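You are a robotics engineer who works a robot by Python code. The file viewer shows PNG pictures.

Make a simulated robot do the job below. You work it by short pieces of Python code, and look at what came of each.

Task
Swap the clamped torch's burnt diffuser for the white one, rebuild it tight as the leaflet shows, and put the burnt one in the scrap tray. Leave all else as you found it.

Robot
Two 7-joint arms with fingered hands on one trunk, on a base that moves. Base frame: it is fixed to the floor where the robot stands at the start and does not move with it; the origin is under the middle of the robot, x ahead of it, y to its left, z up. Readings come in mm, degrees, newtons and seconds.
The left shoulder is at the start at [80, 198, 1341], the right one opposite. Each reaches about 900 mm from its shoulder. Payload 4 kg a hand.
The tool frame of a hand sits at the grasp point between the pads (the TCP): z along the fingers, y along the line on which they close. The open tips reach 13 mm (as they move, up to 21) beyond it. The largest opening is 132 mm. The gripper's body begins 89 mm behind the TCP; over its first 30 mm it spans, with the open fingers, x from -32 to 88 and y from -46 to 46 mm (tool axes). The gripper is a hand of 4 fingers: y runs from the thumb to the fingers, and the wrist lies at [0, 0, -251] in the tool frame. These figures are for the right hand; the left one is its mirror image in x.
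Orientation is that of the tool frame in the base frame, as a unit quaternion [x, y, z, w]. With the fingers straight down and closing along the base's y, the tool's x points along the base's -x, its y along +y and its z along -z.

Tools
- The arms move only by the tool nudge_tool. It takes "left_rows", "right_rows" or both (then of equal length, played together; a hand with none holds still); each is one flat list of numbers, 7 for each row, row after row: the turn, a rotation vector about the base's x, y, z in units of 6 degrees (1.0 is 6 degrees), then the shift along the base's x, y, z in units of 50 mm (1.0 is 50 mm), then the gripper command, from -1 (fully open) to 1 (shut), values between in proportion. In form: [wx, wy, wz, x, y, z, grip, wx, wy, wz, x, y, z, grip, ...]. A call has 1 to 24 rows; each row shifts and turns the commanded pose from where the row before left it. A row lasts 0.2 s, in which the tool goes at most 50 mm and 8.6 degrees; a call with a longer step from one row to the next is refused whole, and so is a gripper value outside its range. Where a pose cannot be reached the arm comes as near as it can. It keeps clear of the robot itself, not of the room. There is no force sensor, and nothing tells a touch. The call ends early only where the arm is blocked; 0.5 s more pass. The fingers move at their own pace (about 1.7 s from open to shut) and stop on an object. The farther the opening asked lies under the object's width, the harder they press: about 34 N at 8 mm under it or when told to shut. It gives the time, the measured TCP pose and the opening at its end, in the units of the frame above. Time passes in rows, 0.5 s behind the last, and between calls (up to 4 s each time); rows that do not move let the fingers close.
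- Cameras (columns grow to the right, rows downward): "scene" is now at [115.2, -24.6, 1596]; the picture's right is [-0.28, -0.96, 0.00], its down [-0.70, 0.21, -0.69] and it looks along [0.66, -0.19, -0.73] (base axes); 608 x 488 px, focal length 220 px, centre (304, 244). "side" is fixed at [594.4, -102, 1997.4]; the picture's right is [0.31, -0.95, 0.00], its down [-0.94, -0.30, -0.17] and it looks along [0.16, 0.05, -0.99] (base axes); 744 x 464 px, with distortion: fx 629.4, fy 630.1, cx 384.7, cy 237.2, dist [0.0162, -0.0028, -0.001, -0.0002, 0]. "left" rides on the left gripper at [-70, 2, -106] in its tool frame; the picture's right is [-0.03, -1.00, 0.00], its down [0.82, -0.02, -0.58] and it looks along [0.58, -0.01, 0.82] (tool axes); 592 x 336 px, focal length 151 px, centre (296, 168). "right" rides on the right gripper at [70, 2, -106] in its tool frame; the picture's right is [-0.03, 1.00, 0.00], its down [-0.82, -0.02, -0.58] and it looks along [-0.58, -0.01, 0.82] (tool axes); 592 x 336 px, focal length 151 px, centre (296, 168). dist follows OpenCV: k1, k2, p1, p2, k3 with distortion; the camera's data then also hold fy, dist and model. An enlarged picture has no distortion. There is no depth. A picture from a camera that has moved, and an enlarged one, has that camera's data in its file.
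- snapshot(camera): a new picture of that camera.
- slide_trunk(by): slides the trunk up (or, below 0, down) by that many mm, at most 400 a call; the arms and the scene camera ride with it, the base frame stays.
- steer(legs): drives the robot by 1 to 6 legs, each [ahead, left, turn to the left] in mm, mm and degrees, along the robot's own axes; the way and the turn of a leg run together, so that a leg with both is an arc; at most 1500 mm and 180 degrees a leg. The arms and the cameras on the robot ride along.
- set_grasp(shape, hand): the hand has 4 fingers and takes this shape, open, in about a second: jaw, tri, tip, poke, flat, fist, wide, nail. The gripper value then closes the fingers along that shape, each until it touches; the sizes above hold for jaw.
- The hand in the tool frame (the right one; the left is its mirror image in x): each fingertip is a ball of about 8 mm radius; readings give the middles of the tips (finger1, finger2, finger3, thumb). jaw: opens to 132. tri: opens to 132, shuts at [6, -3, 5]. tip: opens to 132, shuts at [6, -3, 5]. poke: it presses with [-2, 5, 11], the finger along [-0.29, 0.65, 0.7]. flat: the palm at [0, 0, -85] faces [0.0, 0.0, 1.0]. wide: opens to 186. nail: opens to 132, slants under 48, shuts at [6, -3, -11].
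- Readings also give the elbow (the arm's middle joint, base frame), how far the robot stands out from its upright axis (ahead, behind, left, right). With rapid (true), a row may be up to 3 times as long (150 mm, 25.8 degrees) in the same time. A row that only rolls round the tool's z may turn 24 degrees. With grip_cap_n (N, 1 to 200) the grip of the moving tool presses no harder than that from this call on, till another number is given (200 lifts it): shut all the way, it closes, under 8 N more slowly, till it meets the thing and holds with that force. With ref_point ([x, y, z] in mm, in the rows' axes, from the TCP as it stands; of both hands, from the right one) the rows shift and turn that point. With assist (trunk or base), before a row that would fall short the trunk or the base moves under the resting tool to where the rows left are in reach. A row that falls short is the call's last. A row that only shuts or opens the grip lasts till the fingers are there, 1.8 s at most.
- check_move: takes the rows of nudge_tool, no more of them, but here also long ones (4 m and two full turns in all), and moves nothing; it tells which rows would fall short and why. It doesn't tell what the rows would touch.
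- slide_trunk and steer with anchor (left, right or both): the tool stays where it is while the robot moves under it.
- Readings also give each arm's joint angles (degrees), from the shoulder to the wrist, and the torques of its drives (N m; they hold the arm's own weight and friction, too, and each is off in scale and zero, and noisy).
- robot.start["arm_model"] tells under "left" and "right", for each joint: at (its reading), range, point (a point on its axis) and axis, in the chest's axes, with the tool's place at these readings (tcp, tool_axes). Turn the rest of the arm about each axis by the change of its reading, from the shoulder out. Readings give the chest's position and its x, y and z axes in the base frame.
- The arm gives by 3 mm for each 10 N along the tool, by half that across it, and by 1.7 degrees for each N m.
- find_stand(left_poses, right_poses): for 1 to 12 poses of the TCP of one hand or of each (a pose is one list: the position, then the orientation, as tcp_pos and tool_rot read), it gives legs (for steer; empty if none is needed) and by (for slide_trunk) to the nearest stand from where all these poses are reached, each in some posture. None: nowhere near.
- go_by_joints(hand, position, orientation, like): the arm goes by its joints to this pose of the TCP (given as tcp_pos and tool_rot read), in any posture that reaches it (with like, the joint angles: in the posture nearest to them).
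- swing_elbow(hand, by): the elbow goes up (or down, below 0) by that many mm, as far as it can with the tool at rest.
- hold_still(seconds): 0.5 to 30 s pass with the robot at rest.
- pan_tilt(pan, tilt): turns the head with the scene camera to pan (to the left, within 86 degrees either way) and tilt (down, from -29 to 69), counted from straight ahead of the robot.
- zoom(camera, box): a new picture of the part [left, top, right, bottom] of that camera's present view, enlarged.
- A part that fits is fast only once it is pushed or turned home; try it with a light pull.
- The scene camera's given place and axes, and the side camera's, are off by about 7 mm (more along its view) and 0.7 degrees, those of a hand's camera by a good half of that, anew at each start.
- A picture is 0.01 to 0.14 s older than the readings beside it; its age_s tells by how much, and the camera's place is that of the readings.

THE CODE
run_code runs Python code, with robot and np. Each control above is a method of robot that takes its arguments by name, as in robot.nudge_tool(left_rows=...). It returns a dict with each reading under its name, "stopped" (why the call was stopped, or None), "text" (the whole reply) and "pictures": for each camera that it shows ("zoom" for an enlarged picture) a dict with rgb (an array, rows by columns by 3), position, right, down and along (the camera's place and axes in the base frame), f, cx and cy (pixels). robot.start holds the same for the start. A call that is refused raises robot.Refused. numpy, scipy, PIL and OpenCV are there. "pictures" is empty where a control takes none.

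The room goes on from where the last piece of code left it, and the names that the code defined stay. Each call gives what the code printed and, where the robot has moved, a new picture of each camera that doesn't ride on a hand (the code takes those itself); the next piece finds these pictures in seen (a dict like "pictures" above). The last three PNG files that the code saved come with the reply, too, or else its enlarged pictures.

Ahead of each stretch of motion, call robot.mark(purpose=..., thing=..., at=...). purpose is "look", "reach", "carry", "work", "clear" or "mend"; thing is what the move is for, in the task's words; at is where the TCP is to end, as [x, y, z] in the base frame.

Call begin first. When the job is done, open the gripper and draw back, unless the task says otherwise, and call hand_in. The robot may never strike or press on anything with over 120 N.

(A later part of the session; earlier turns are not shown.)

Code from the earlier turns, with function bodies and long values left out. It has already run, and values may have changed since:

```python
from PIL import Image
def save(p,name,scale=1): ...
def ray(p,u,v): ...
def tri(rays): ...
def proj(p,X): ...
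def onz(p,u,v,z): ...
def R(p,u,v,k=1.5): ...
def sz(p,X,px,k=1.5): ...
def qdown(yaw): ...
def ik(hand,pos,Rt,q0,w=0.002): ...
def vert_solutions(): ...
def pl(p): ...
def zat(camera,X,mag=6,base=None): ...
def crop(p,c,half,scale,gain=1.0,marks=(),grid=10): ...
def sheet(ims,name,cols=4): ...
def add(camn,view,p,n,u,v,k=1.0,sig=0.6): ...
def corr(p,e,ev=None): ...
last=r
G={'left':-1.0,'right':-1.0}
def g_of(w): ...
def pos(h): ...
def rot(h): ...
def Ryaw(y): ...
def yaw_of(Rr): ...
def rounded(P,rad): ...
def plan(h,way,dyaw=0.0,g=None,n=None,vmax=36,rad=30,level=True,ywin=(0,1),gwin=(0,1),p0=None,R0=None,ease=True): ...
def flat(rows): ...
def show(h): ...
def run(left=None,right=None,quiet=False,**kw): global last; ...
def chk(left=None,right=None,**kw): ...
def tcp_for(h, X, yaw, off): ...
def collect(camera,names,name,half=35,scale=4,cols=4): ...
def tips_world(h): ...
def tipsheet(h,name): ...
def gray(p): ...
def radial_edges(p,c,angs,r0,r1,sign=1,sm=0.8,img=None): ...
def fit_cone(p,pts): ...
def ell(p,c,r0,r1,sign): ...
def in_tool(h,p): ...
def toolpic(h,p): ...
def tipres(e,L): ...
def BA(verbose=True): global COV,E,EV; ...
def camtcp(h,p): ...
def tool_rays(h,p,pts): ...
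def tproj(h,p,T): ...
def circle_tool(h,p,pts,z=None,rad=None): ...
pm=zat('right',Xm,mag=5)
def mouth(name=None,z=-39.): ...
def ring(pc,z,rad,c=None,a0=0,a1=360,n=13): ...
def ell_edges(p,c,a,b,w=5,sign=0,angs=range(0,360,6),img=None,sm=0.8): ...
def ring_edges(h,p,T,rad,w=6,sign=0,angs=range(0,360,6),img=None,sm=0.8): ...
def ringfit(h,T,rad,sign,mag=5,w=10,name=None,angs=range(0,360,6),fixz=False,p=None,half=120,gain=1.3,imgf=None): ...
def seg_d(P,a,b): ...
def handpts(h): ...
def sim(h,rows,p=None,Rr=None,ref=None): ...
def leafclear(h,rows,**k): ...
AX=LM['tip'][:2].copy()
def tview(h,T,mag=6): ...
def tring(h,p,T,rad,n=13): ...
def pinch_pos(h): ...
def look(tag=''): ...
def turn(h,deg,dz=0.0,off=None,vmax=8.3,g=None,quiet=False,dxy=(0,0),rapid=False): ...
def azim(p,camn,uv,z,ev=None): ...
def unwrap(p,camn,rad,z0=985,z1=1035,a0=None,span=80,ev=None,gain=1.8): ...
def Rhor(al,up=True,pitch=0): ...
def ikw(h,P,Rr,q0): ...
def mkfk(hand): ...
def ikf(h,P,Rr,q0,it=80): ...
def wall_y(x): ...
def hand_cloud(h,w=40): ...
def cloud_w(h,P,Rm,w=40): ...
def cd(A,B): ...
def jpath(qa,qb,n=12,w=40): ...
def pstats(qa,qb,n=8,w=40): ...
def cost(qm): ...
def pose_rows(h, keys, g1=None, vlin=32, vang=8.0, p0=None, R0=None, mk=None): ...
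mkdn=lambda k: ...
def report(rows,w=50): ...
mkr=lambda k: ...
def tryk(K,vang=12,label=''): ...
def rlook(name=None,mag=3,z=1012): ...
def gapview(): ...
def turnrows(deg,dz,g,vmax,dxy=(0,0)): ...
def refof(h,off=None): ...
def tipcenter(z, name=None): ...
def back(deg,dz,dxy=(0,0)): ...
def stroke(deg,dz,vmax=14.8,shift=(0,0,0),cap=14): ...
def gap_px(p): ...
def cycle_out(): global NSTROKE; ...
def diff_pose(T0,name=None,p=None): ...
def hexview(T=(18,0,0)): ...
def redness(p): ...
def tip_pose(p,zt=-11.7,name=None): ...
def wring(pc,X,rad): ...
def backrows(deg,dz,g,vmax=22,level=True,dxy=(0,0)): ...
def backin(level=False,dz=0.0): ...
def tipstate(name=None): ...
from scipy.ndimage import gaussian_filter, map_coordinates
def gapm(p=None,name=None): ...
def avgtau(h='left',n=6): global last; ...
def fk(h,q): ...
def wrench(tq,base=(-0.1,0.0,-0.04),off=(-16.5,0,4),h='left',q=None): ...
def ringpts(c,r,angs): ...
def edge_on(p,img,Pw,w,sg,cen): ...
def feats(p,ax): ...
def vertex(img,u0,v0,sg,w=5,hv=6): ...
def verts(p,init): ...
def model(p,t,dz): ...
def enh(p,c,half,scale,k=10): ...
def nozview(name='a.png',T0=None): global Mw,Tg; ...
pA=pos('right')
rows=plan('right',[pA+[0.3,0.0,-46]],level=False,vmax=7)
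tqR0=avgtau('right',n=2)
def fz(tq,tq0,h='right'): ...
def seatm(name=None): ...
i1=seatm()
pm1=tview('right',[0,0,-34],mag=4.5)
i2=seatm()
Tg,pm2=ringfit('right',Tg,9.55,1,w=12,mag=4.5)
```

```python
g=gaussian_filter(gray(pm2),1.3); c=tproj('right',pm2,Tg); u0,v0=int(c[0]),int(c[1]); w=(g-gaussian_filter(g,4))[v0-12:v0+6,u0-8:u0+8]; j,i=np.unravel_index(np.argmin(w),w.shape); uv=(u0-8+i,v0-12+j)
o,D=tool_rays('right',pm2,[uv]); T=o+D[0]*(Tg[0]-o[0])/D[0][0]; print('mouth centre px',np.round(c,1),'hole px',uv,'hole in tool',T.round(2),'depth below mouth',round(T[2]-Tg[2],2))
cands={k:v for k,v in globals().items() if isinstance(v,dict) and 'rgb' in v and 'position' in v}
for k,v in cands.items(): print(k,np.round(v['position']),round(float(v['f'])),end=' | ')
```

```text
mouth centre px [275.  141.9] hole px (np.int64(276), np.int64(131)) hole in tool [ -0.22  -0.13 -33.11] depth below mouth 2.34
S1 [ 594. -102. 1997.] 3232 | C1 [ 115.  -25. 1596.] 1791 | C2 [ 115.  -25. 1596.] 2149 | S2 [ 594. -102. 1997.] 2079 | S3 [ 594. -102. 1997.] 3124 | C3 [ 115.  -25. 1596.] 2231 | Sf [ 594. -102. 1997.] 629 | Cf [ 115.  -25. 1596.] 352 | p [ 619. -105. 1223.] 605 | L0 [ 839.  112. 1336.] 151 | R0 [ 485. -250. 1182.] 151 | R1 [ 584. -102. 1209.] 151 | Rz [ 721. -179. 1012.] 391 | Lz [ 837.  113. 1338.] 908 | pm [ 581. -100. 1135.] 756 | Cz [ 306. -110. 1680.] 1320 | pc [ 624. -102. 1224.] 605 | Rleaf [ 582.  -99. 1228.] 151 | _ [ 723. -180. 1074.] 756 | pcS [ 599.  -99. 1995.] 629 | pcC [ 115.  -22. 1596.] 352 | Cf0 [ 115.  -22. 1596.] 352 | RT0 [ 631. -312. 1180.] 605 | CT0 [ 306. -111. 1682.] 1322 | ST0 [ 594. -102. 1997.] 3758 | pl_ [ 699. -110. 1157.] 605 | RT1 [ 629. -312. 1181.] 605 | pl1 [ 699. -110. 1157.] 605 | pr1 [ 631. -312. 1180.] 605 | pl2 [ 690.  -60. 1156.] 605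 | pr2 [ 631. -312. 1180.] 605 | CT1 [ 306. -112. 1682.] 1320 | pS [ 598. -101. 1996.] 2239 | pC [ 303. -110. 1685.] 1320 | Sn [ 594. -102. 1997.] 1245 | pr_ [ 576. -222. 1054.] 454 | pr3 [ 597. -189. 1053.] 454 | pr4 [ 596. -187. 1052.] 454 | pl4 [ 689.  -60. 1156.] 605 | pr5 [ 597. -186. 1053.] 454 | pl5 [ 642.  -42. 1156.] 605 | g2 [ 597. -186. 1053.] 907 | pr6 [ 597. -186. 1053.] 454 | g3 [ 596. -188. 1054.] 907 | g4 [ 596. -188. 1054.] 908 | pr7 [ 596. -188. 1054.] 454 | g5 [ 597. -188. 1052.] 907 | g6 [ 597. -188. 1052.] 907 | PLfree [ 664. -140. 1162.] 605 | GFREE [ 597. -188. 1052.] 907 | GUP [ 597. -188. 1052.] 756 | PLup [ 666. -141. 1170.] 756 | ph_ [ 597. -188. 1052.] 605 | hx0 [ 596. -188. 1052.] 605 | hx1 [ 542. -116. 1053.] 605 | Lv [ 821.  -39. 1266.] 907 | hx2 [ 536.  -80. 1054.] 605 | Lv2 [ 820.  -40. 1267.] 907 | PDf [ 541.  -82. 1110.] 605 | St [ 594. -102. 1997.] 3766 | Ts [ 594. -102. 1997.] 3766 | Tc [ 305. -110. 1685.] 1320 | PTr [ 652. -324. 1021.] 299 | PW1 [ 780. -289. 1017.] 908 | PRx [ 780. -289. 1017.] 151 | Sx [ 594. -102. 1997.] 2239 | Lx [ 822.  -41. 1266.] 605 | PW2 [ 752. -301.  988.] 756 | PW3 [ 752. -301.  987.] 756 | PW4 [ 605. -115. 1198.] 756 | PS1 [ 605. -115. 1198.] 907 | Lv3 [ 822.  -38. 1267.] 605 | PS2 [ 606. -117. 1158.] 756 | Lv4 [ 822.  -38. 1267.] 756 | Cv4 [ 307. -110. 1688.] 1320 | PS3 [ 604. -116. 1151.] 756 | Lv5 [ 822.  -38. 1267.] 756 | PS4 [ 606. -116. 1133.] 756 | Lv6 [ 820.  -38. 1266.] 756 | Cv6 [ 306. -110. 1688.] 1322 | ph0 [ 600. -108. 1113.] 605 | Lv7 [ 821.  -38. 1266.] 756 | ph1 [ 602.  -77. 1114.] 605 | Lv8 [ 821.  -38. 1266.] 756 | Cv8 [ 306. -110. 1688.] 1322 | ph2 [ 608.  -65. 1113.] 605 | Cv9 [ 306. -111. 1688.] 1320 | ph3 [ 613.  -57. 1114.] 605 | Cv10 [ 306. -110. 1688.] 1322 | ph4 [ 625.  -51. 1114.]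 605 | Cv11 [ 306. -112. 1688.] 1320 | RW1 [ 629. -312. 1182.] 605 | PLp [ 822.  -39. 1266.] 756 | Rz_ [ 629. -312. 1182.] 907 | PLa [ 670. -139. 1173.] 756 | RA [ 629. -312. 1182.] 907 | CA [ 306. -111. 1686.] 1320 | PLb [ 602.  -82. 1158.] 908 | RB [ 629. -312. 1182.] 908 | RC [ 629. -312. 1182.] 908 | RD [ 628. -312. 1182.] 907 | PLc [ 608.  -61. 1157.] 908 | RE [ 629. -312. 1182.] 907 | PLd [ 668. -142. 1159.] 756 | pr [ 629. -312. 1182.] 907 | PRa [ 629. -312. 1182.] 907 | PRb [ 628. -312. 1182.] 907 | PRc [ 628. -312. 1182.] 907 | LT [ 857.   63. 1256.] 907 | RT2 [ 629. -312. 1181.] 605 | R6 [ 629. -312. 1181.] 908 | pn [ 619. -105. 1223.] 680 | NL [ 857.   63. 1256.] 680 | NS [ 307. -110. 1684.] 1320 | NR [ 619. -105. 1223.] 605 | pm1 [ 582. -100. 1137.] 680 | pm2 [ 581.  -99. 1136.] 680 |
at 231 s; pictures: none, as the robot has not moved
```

```python
def depth_in(p,T0):
    Tm,_=ringfit('right',T0,9.55,1,w=12,p=p)
    g=gaussian_filter(gray(p),1.3); c=tproj('right',p,Tm); u0,v0=int(c[0]),int(c[1]); w=(g-gaussian_filter(g,4))[v0-26:v0+2,u0-10:u0+10]; j,i=np.unravel_index(np.argmin(w),w.shape); uv=(u0-10+i,v0-26+j)
    o,D=tool_rays('right',p,[uv]); T=o+D[0]*(Tm[0]-o[0])/D[0][0]; print('depth below mouth',round(T[2]-Tm[2],2),'side',round(T[1]-Tm[1],2))
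    return crop(p,c,110,3,1.4,[c,uv],20)
sheet([depth_in(pm,[0,0,-37]),depth_in(pm2,Tg)],'a.png',2)
```

```text
ring in tool [  0.4    0.05 -37.41] r 9.55 sd 0.034 camtcp [ 650.4  -92.6 1028.4]
depth below mouth 2.4 side 0.13
ring in tool [ -0.23  -0.21 -35.43] r 9.55 sd 0.048 camtcp [ 651.4  -91.2 1030.2]
depth below mouth 2.34 side 0.08
at 231 s; pictures: a.png
```

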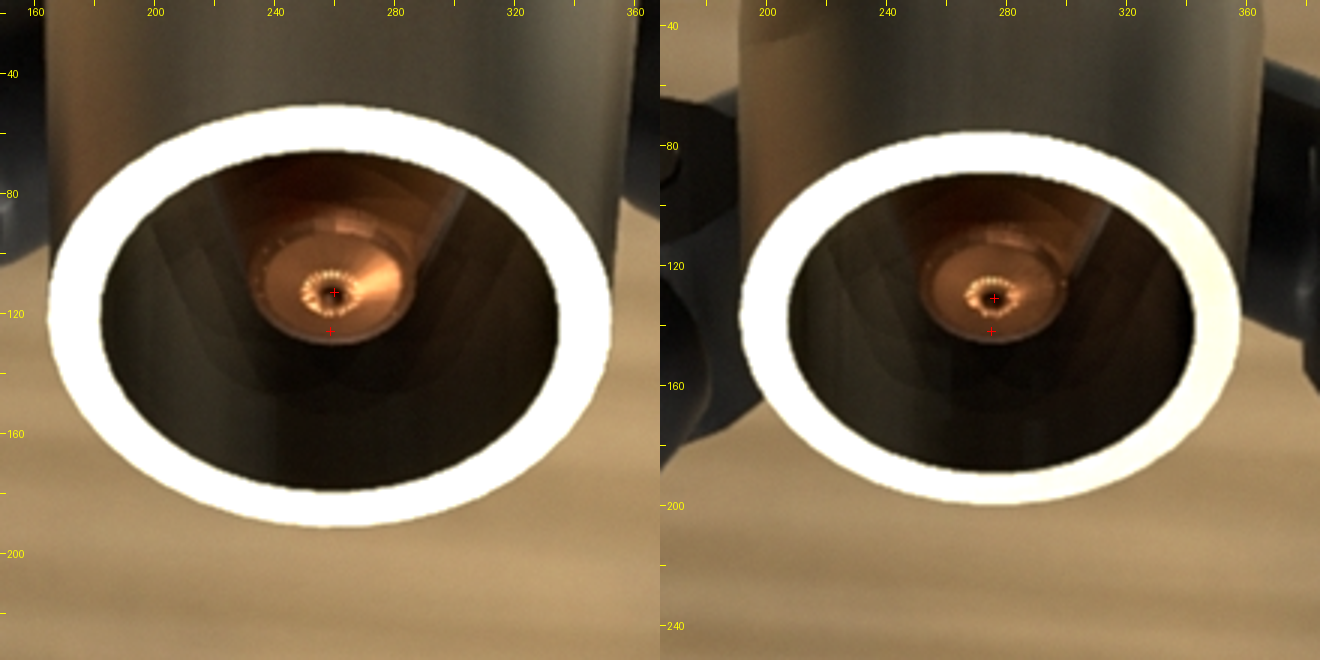

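```python
robot.mark(purpose='work',thing="nozzle",at=[650.8,-91.8,1031])
run(right=[[0,0,0,0,0,z/50,1.0] for z in (3,4,3,1.2)])
fz(last['right_joint torques'],tqR0); fz(avgtau('right',n=2),tqR0)
i3=seatm(); pm3=tview('right',[0,0,-34],mag=4.5)
sheet([i3,depth_in(pm3,Tg)],'a.png',2)
```

```text
right t 232.4 pos [649.8, -91.8, 1031.4] yaw 8.1 z [ 1.e-04 -2.e-03 -1.e+00] w 2.0 
   q [-20.9, -19.1, 75.3, 55.1, 122.3, 144.7, 53.2] tau [-0.89, 10.17, 13.34, 7.44, -0.35, 0.44, -0.07] 
   tips [[17.6, 6.1, 4.0], [-18.2, 7.5, 3.1], [-17.9, -6.4, 4.5], [18.9, -2.8, 3.1]] stopped None chest [193.2, -100.7, 1428.9]
force of hand on thing (chest axes) N [-3.5 -2.   3.7]
tau [-0.805  9.965 13.025  7.495 -0.31   0.445 -0.085] sd [0.065 0.025 0.125 0.165 0.01  0.025 0.005]
force of hand on thing (chest axes) N [-3.4 -1.8  3.1]
left cam: collar bottom, nozzle rim, step [117.7  141.91 176.52] rim-collar 24.21 step-collar 58.82
ring in tool [  0.24  -0.2  -34.71] r 9.55 sd 0.036 camtcp [ 651.2  -92.4 1031. ]
depth below mouth 2.33 side 0.13
at 233 s; pictures: scene, side, a.png
```

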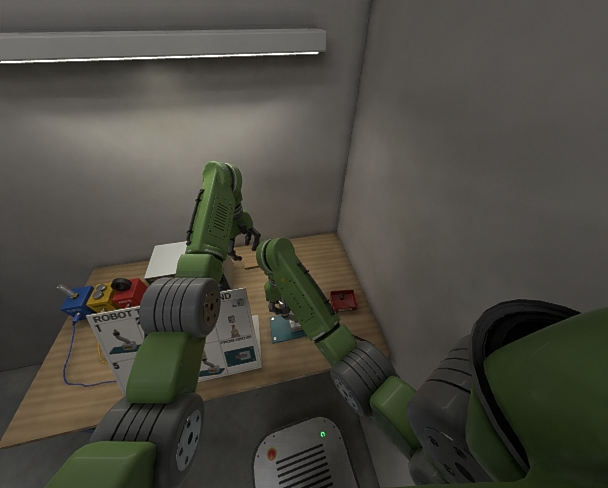

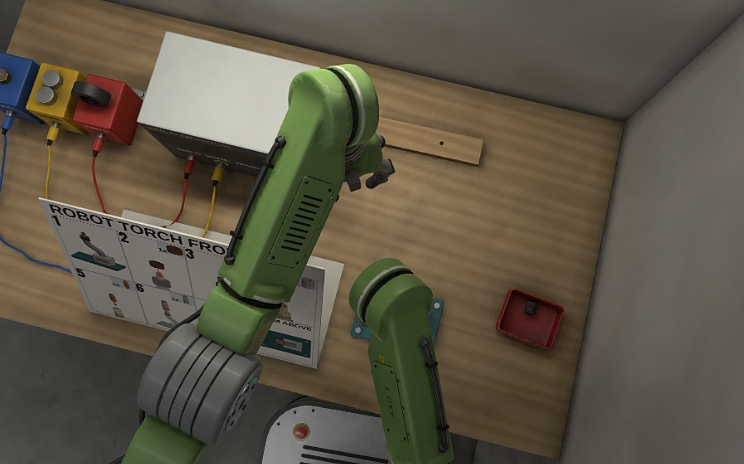

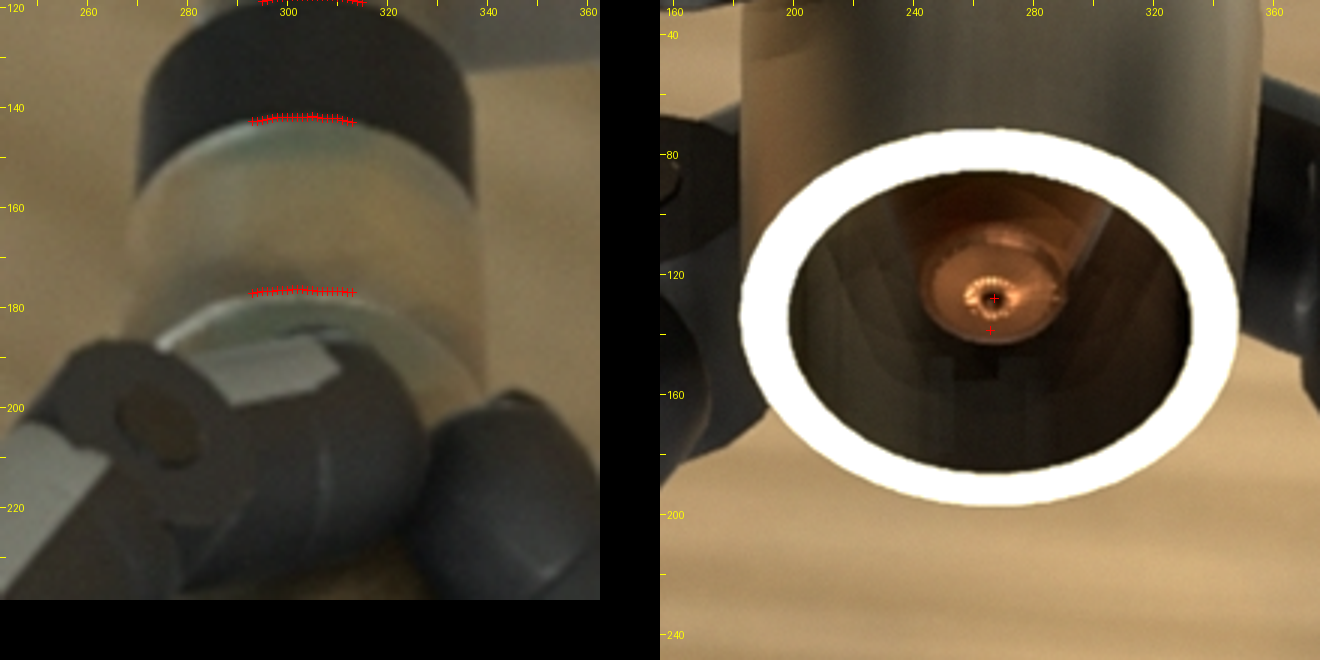

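```python
run(right=[[0,0,0,0,0,1.1/50,1.0]])
fz(last['right_joint torques'],tqR0); fz(avgtau('right',n=2),tqR0)
i3=seatm(); pm3=tview('right',[0,0,-34],mag=4.5)
sheet([i3,depth_in(pm3,Tg)],'a.png',2)
```

```text
right t 233.7 pos [649.7, -91.9, 1031.5] yaw 8.1 z [ 1.e-04 -2.e-03 -1.e+00] w 2.1 
   q [-20.9, -19.1, 75.3, 55.2, 122.3, 144.7, 53.2] tau [-0.91, 9.89, 13.7, 7.13, -0.41, 0.6, -0.11] 
   tips [[17.6, 6.1, 4.0], [-18.2, 7.5, 3.1], [-17.9, -6.4, 4.5], [18.9, -2.8, 3.1]] stopped None chest [193.4, -100.7, 1429.0]
force of hand on thing (chest axes) N [-5.1 -2.8  4.8]
tau [-0.78  10.175 13.35   7.43  -0.32   0.5   -0.065] sd [0.06  0.075 0.02  0.18  0.01  0.    0.005]
force of hand on thing (chest axes) N [-3.9 -2.   3.9]
left cam: collar bottom, nozzle rim, step [117.81 142.16 176.63] rim-collar 24.36 step-collar 58.82
ring in tool [  0.35  -0.18 -34.75] r 9.55 sd 0.036 camtcp [ 651.1  -92.4 1031.1]
depth below mouth 2.41 side 0.11
at 235 s; pictures: scene, side, a.png
```

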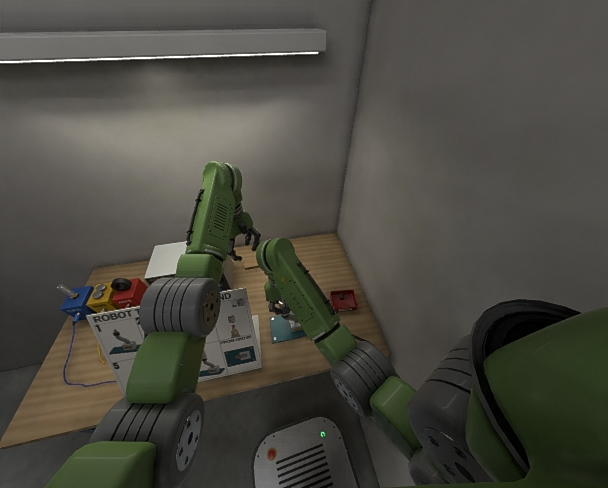

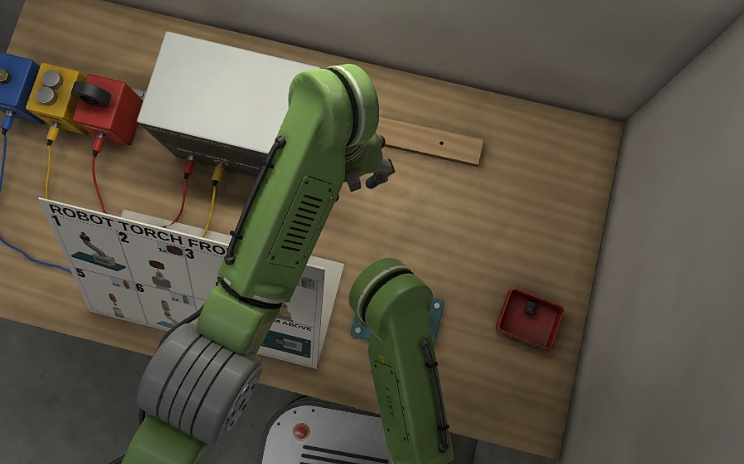

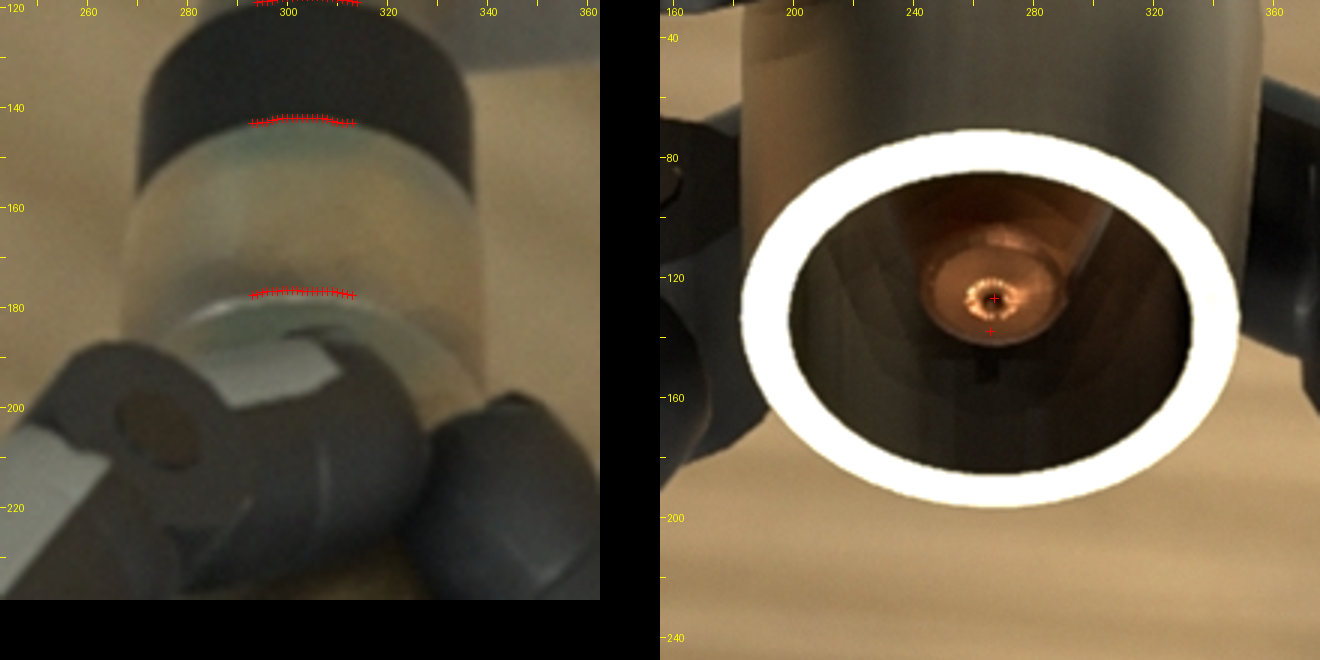

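```python
robot.mark(purpose='clear',thing="nozzle",at=[705,-290,1100])
pA=pos('right'); p_start=pA+[0,0,-3]
Gold=G['right']; G['right']=g_of(50)
rowsW=plan('right',[[pA[0]+2,pA[1],1104],[690,-150,1108],[705,-290,1100]],g=g_of(70),gwin=(0.3,1),rad=18,p0=p_start,vmax=34,level=False)
G['right']=Gold
rows=[[0,0,0,0,0,-5/50,1.0],[0,0,0,0,0,0,g_of(50)]]+rowsW
for p_,R_ in sim('right',rows): print(p_.round(0),end=' ')
t=chk(right=rows)
if 'short' not in t: run(right=rows)
```

```text
[ 650.  -92. 1026.] [ 650.  -92. 1026.] [ 650.  -92. 1036.] [ 650.  -92. 1054.] [ 651.  -92. 1077.] [ 656.  -99. 1101.] [ 673. -124. 1104.] [ 688. -152. 1105.] [ 694. -183. 1104.] [ 697. -213. 1102.] [ 700. -240. 1101.] [ 702. -263. 1100.] [ 704. -280. 1099.] [ 705. -290. 1098.] every row is in reach
right fingertips at the last pose, as now bent (base frame): [[687.0, -287.0, 1095.0], [722.0, -280.0, 1096.0], [725.0, -295.0, 1094.0], [687.0, -296.0, 1096.0]]
right t 238.6 pos [706.5, -290.2, 1099.1] yaw 8.1 z [-2.e-03 -1.e-04 -1.e+00] w 70.0 
   q [8.6, -19.6, 94.0, 39.8, 116.9, 151.6, 18.2] tau [-0.83, 9.85, 12.25, 6.36, -0.25, 0.08, -0.11] 
   tips [[18.3, 43.1, 5.1], [-18.6, 43.4, 5.0], [-18.1, -42.1, 6.2], [19.0, -42.5, 6.2]] stopped None chest [192.2, -102.1, 1428.7]
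at 239 s; pictures: scene, side
```

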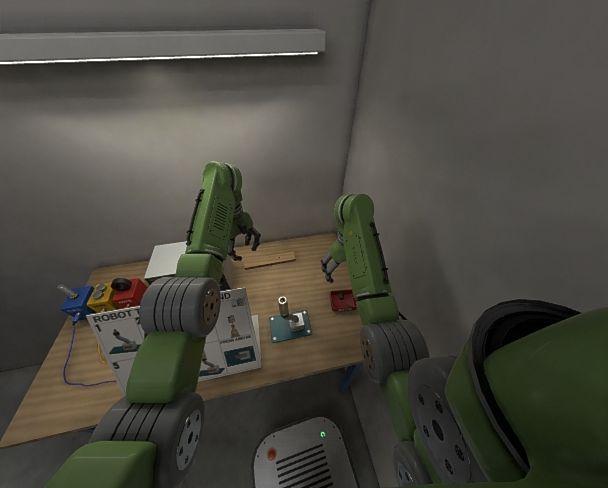

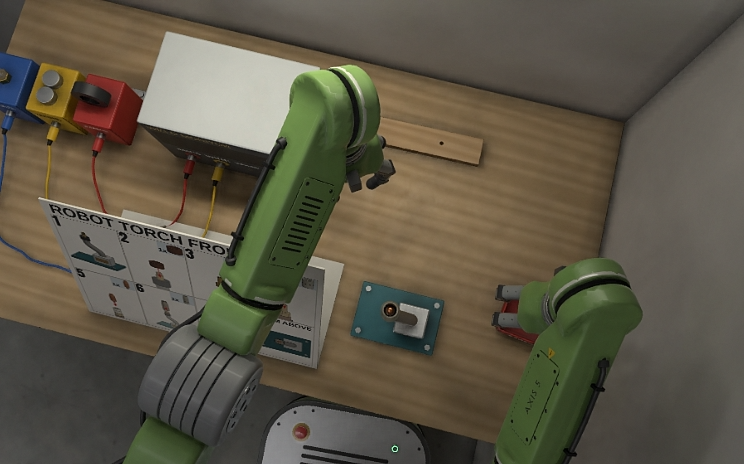

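```python
i4=seatm()
F1=zat('right',[651,-92,1022],mag=3); F2=zat('left',[651,-92,1020],mag=6); F3=zat('right',[722,-328,870],mag=3); F4=zat('side',[651,-92,1040],mag=6)
full=lambda p,g=1.4: Image.fromarray(np.clip(np.array(p['rgb'])*g,0,255).astype('uint8'))
sheet([full(F1),full(F2),full(F3),full(F4,1.1)],'a.png',2)
now=robot.snapshot(camera='side')['pictures']['side']; st=robot.start['pictures']['side']
sheet([full(st,1.1),full(now,1.1)],'b.png',1)
Lf=zat('scene',[590,130,1000],mag=3); full(Lf,1.1).resize((1216,976),Image.BICUBIC).save('c.png')
```

```text
left cam: collar bottom, nozzle rim, step [115.81 139.85 174.36] rim-collar 24.04 step-collar 58.55
at 239 s; pictures: a.png, b.png, c.png
```

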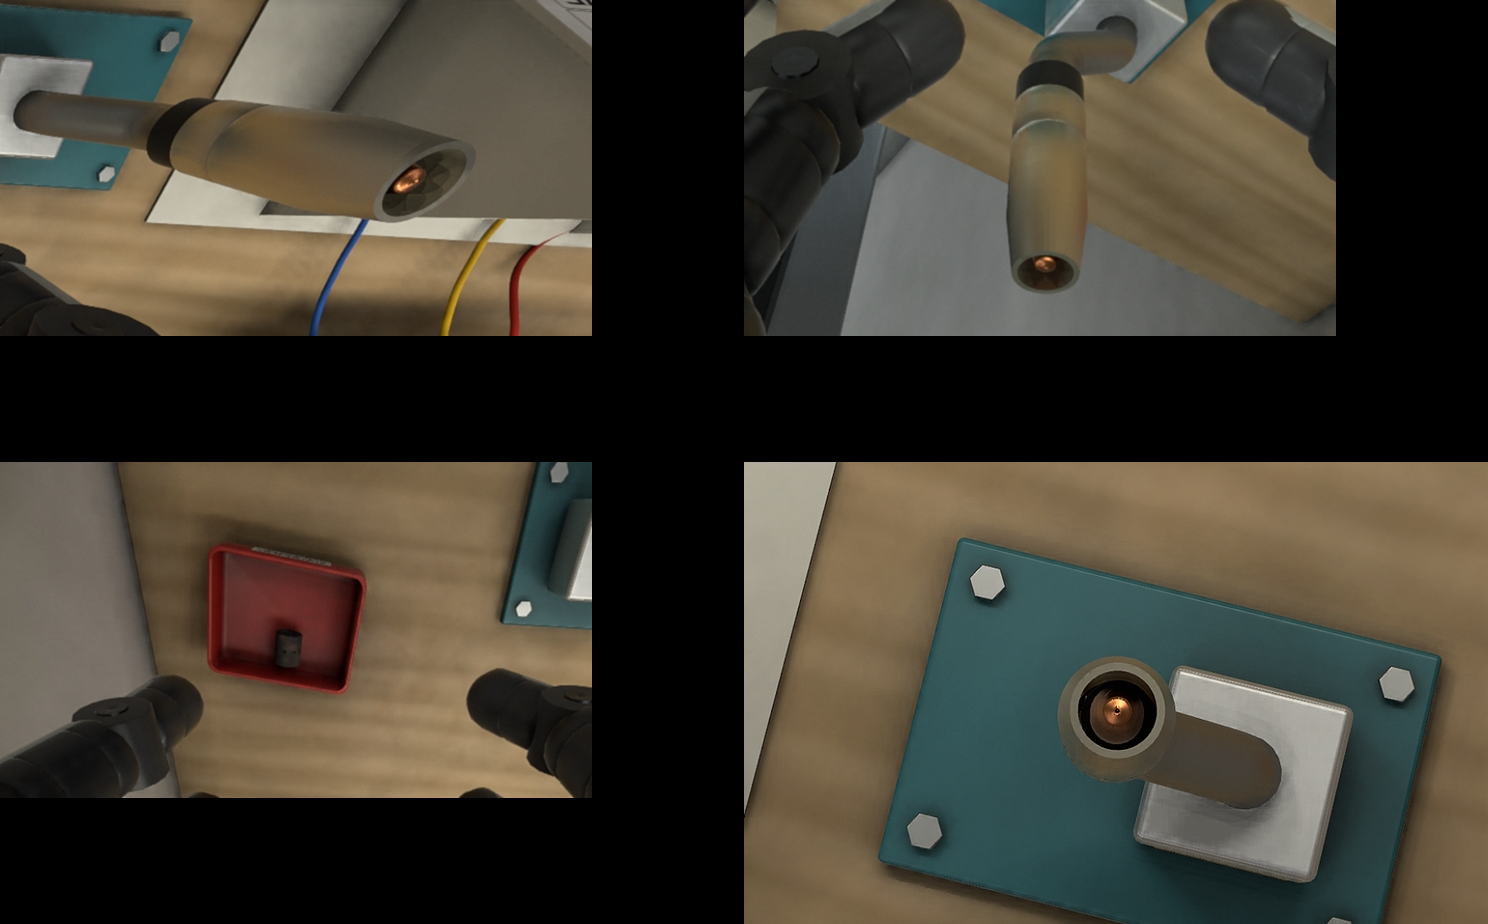

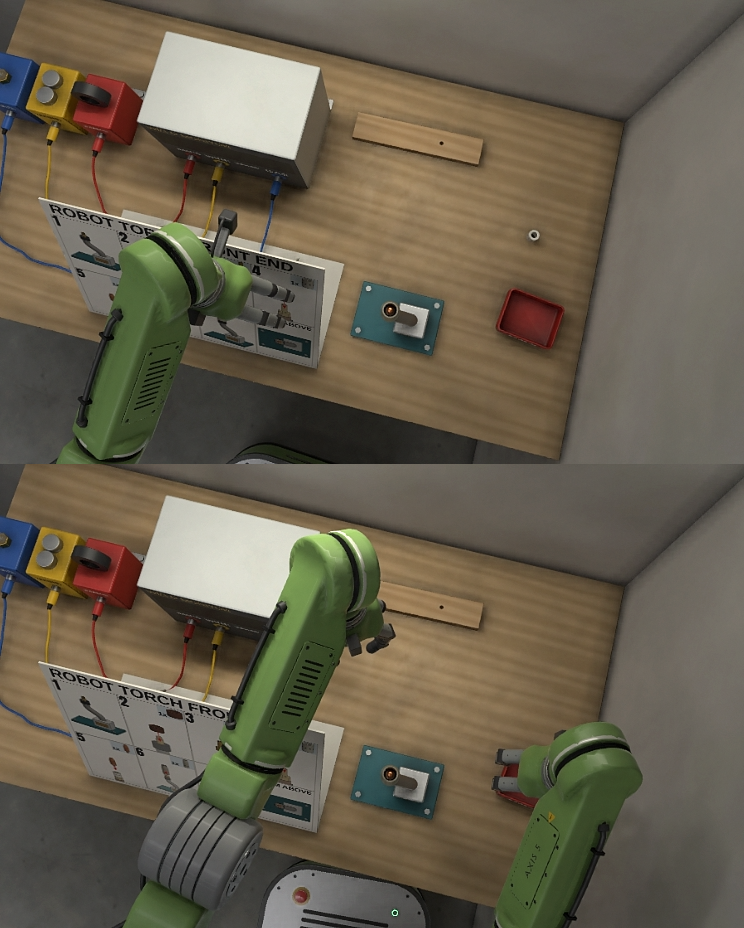

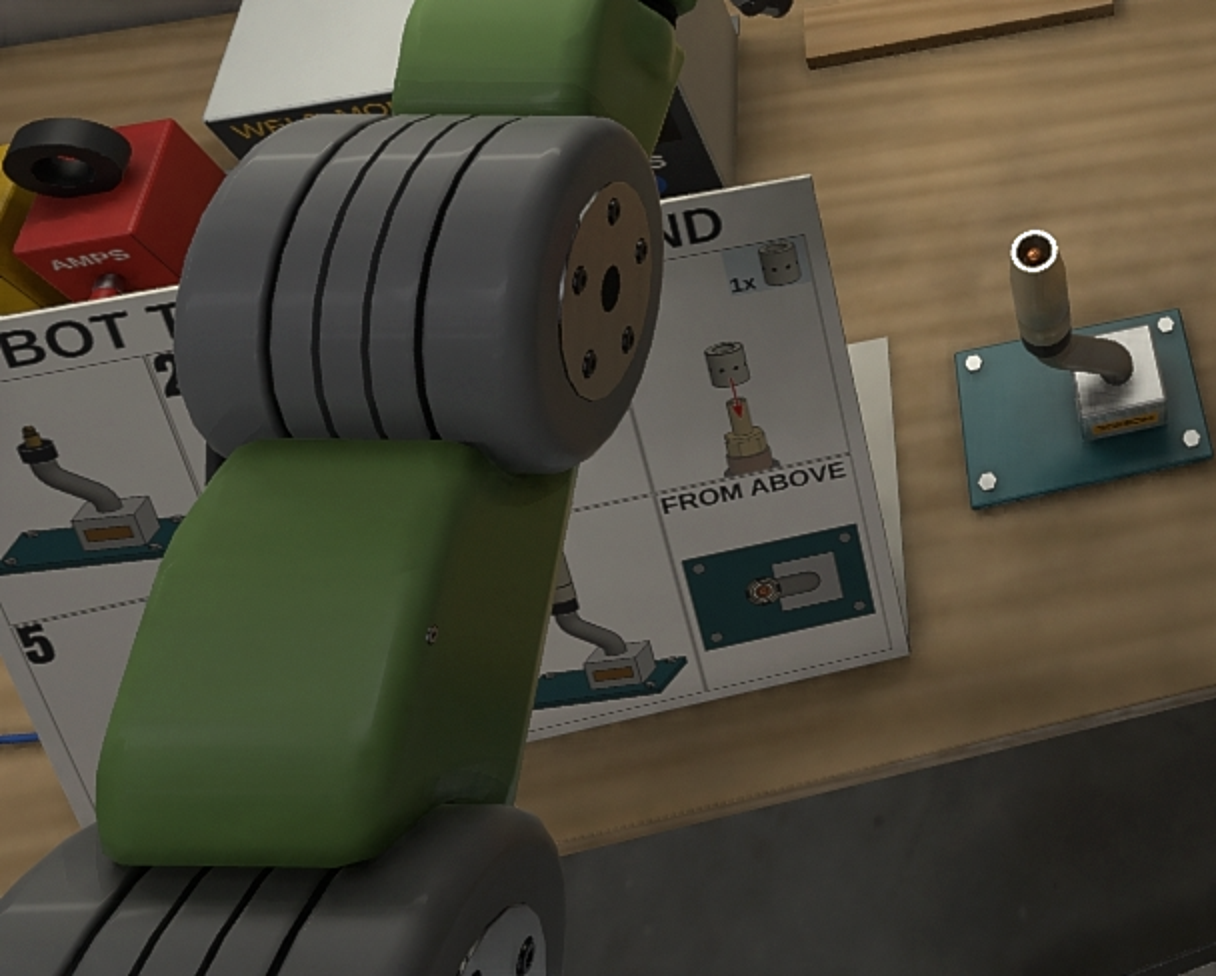

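Request:
hand_in()

```text
Handed in.
```

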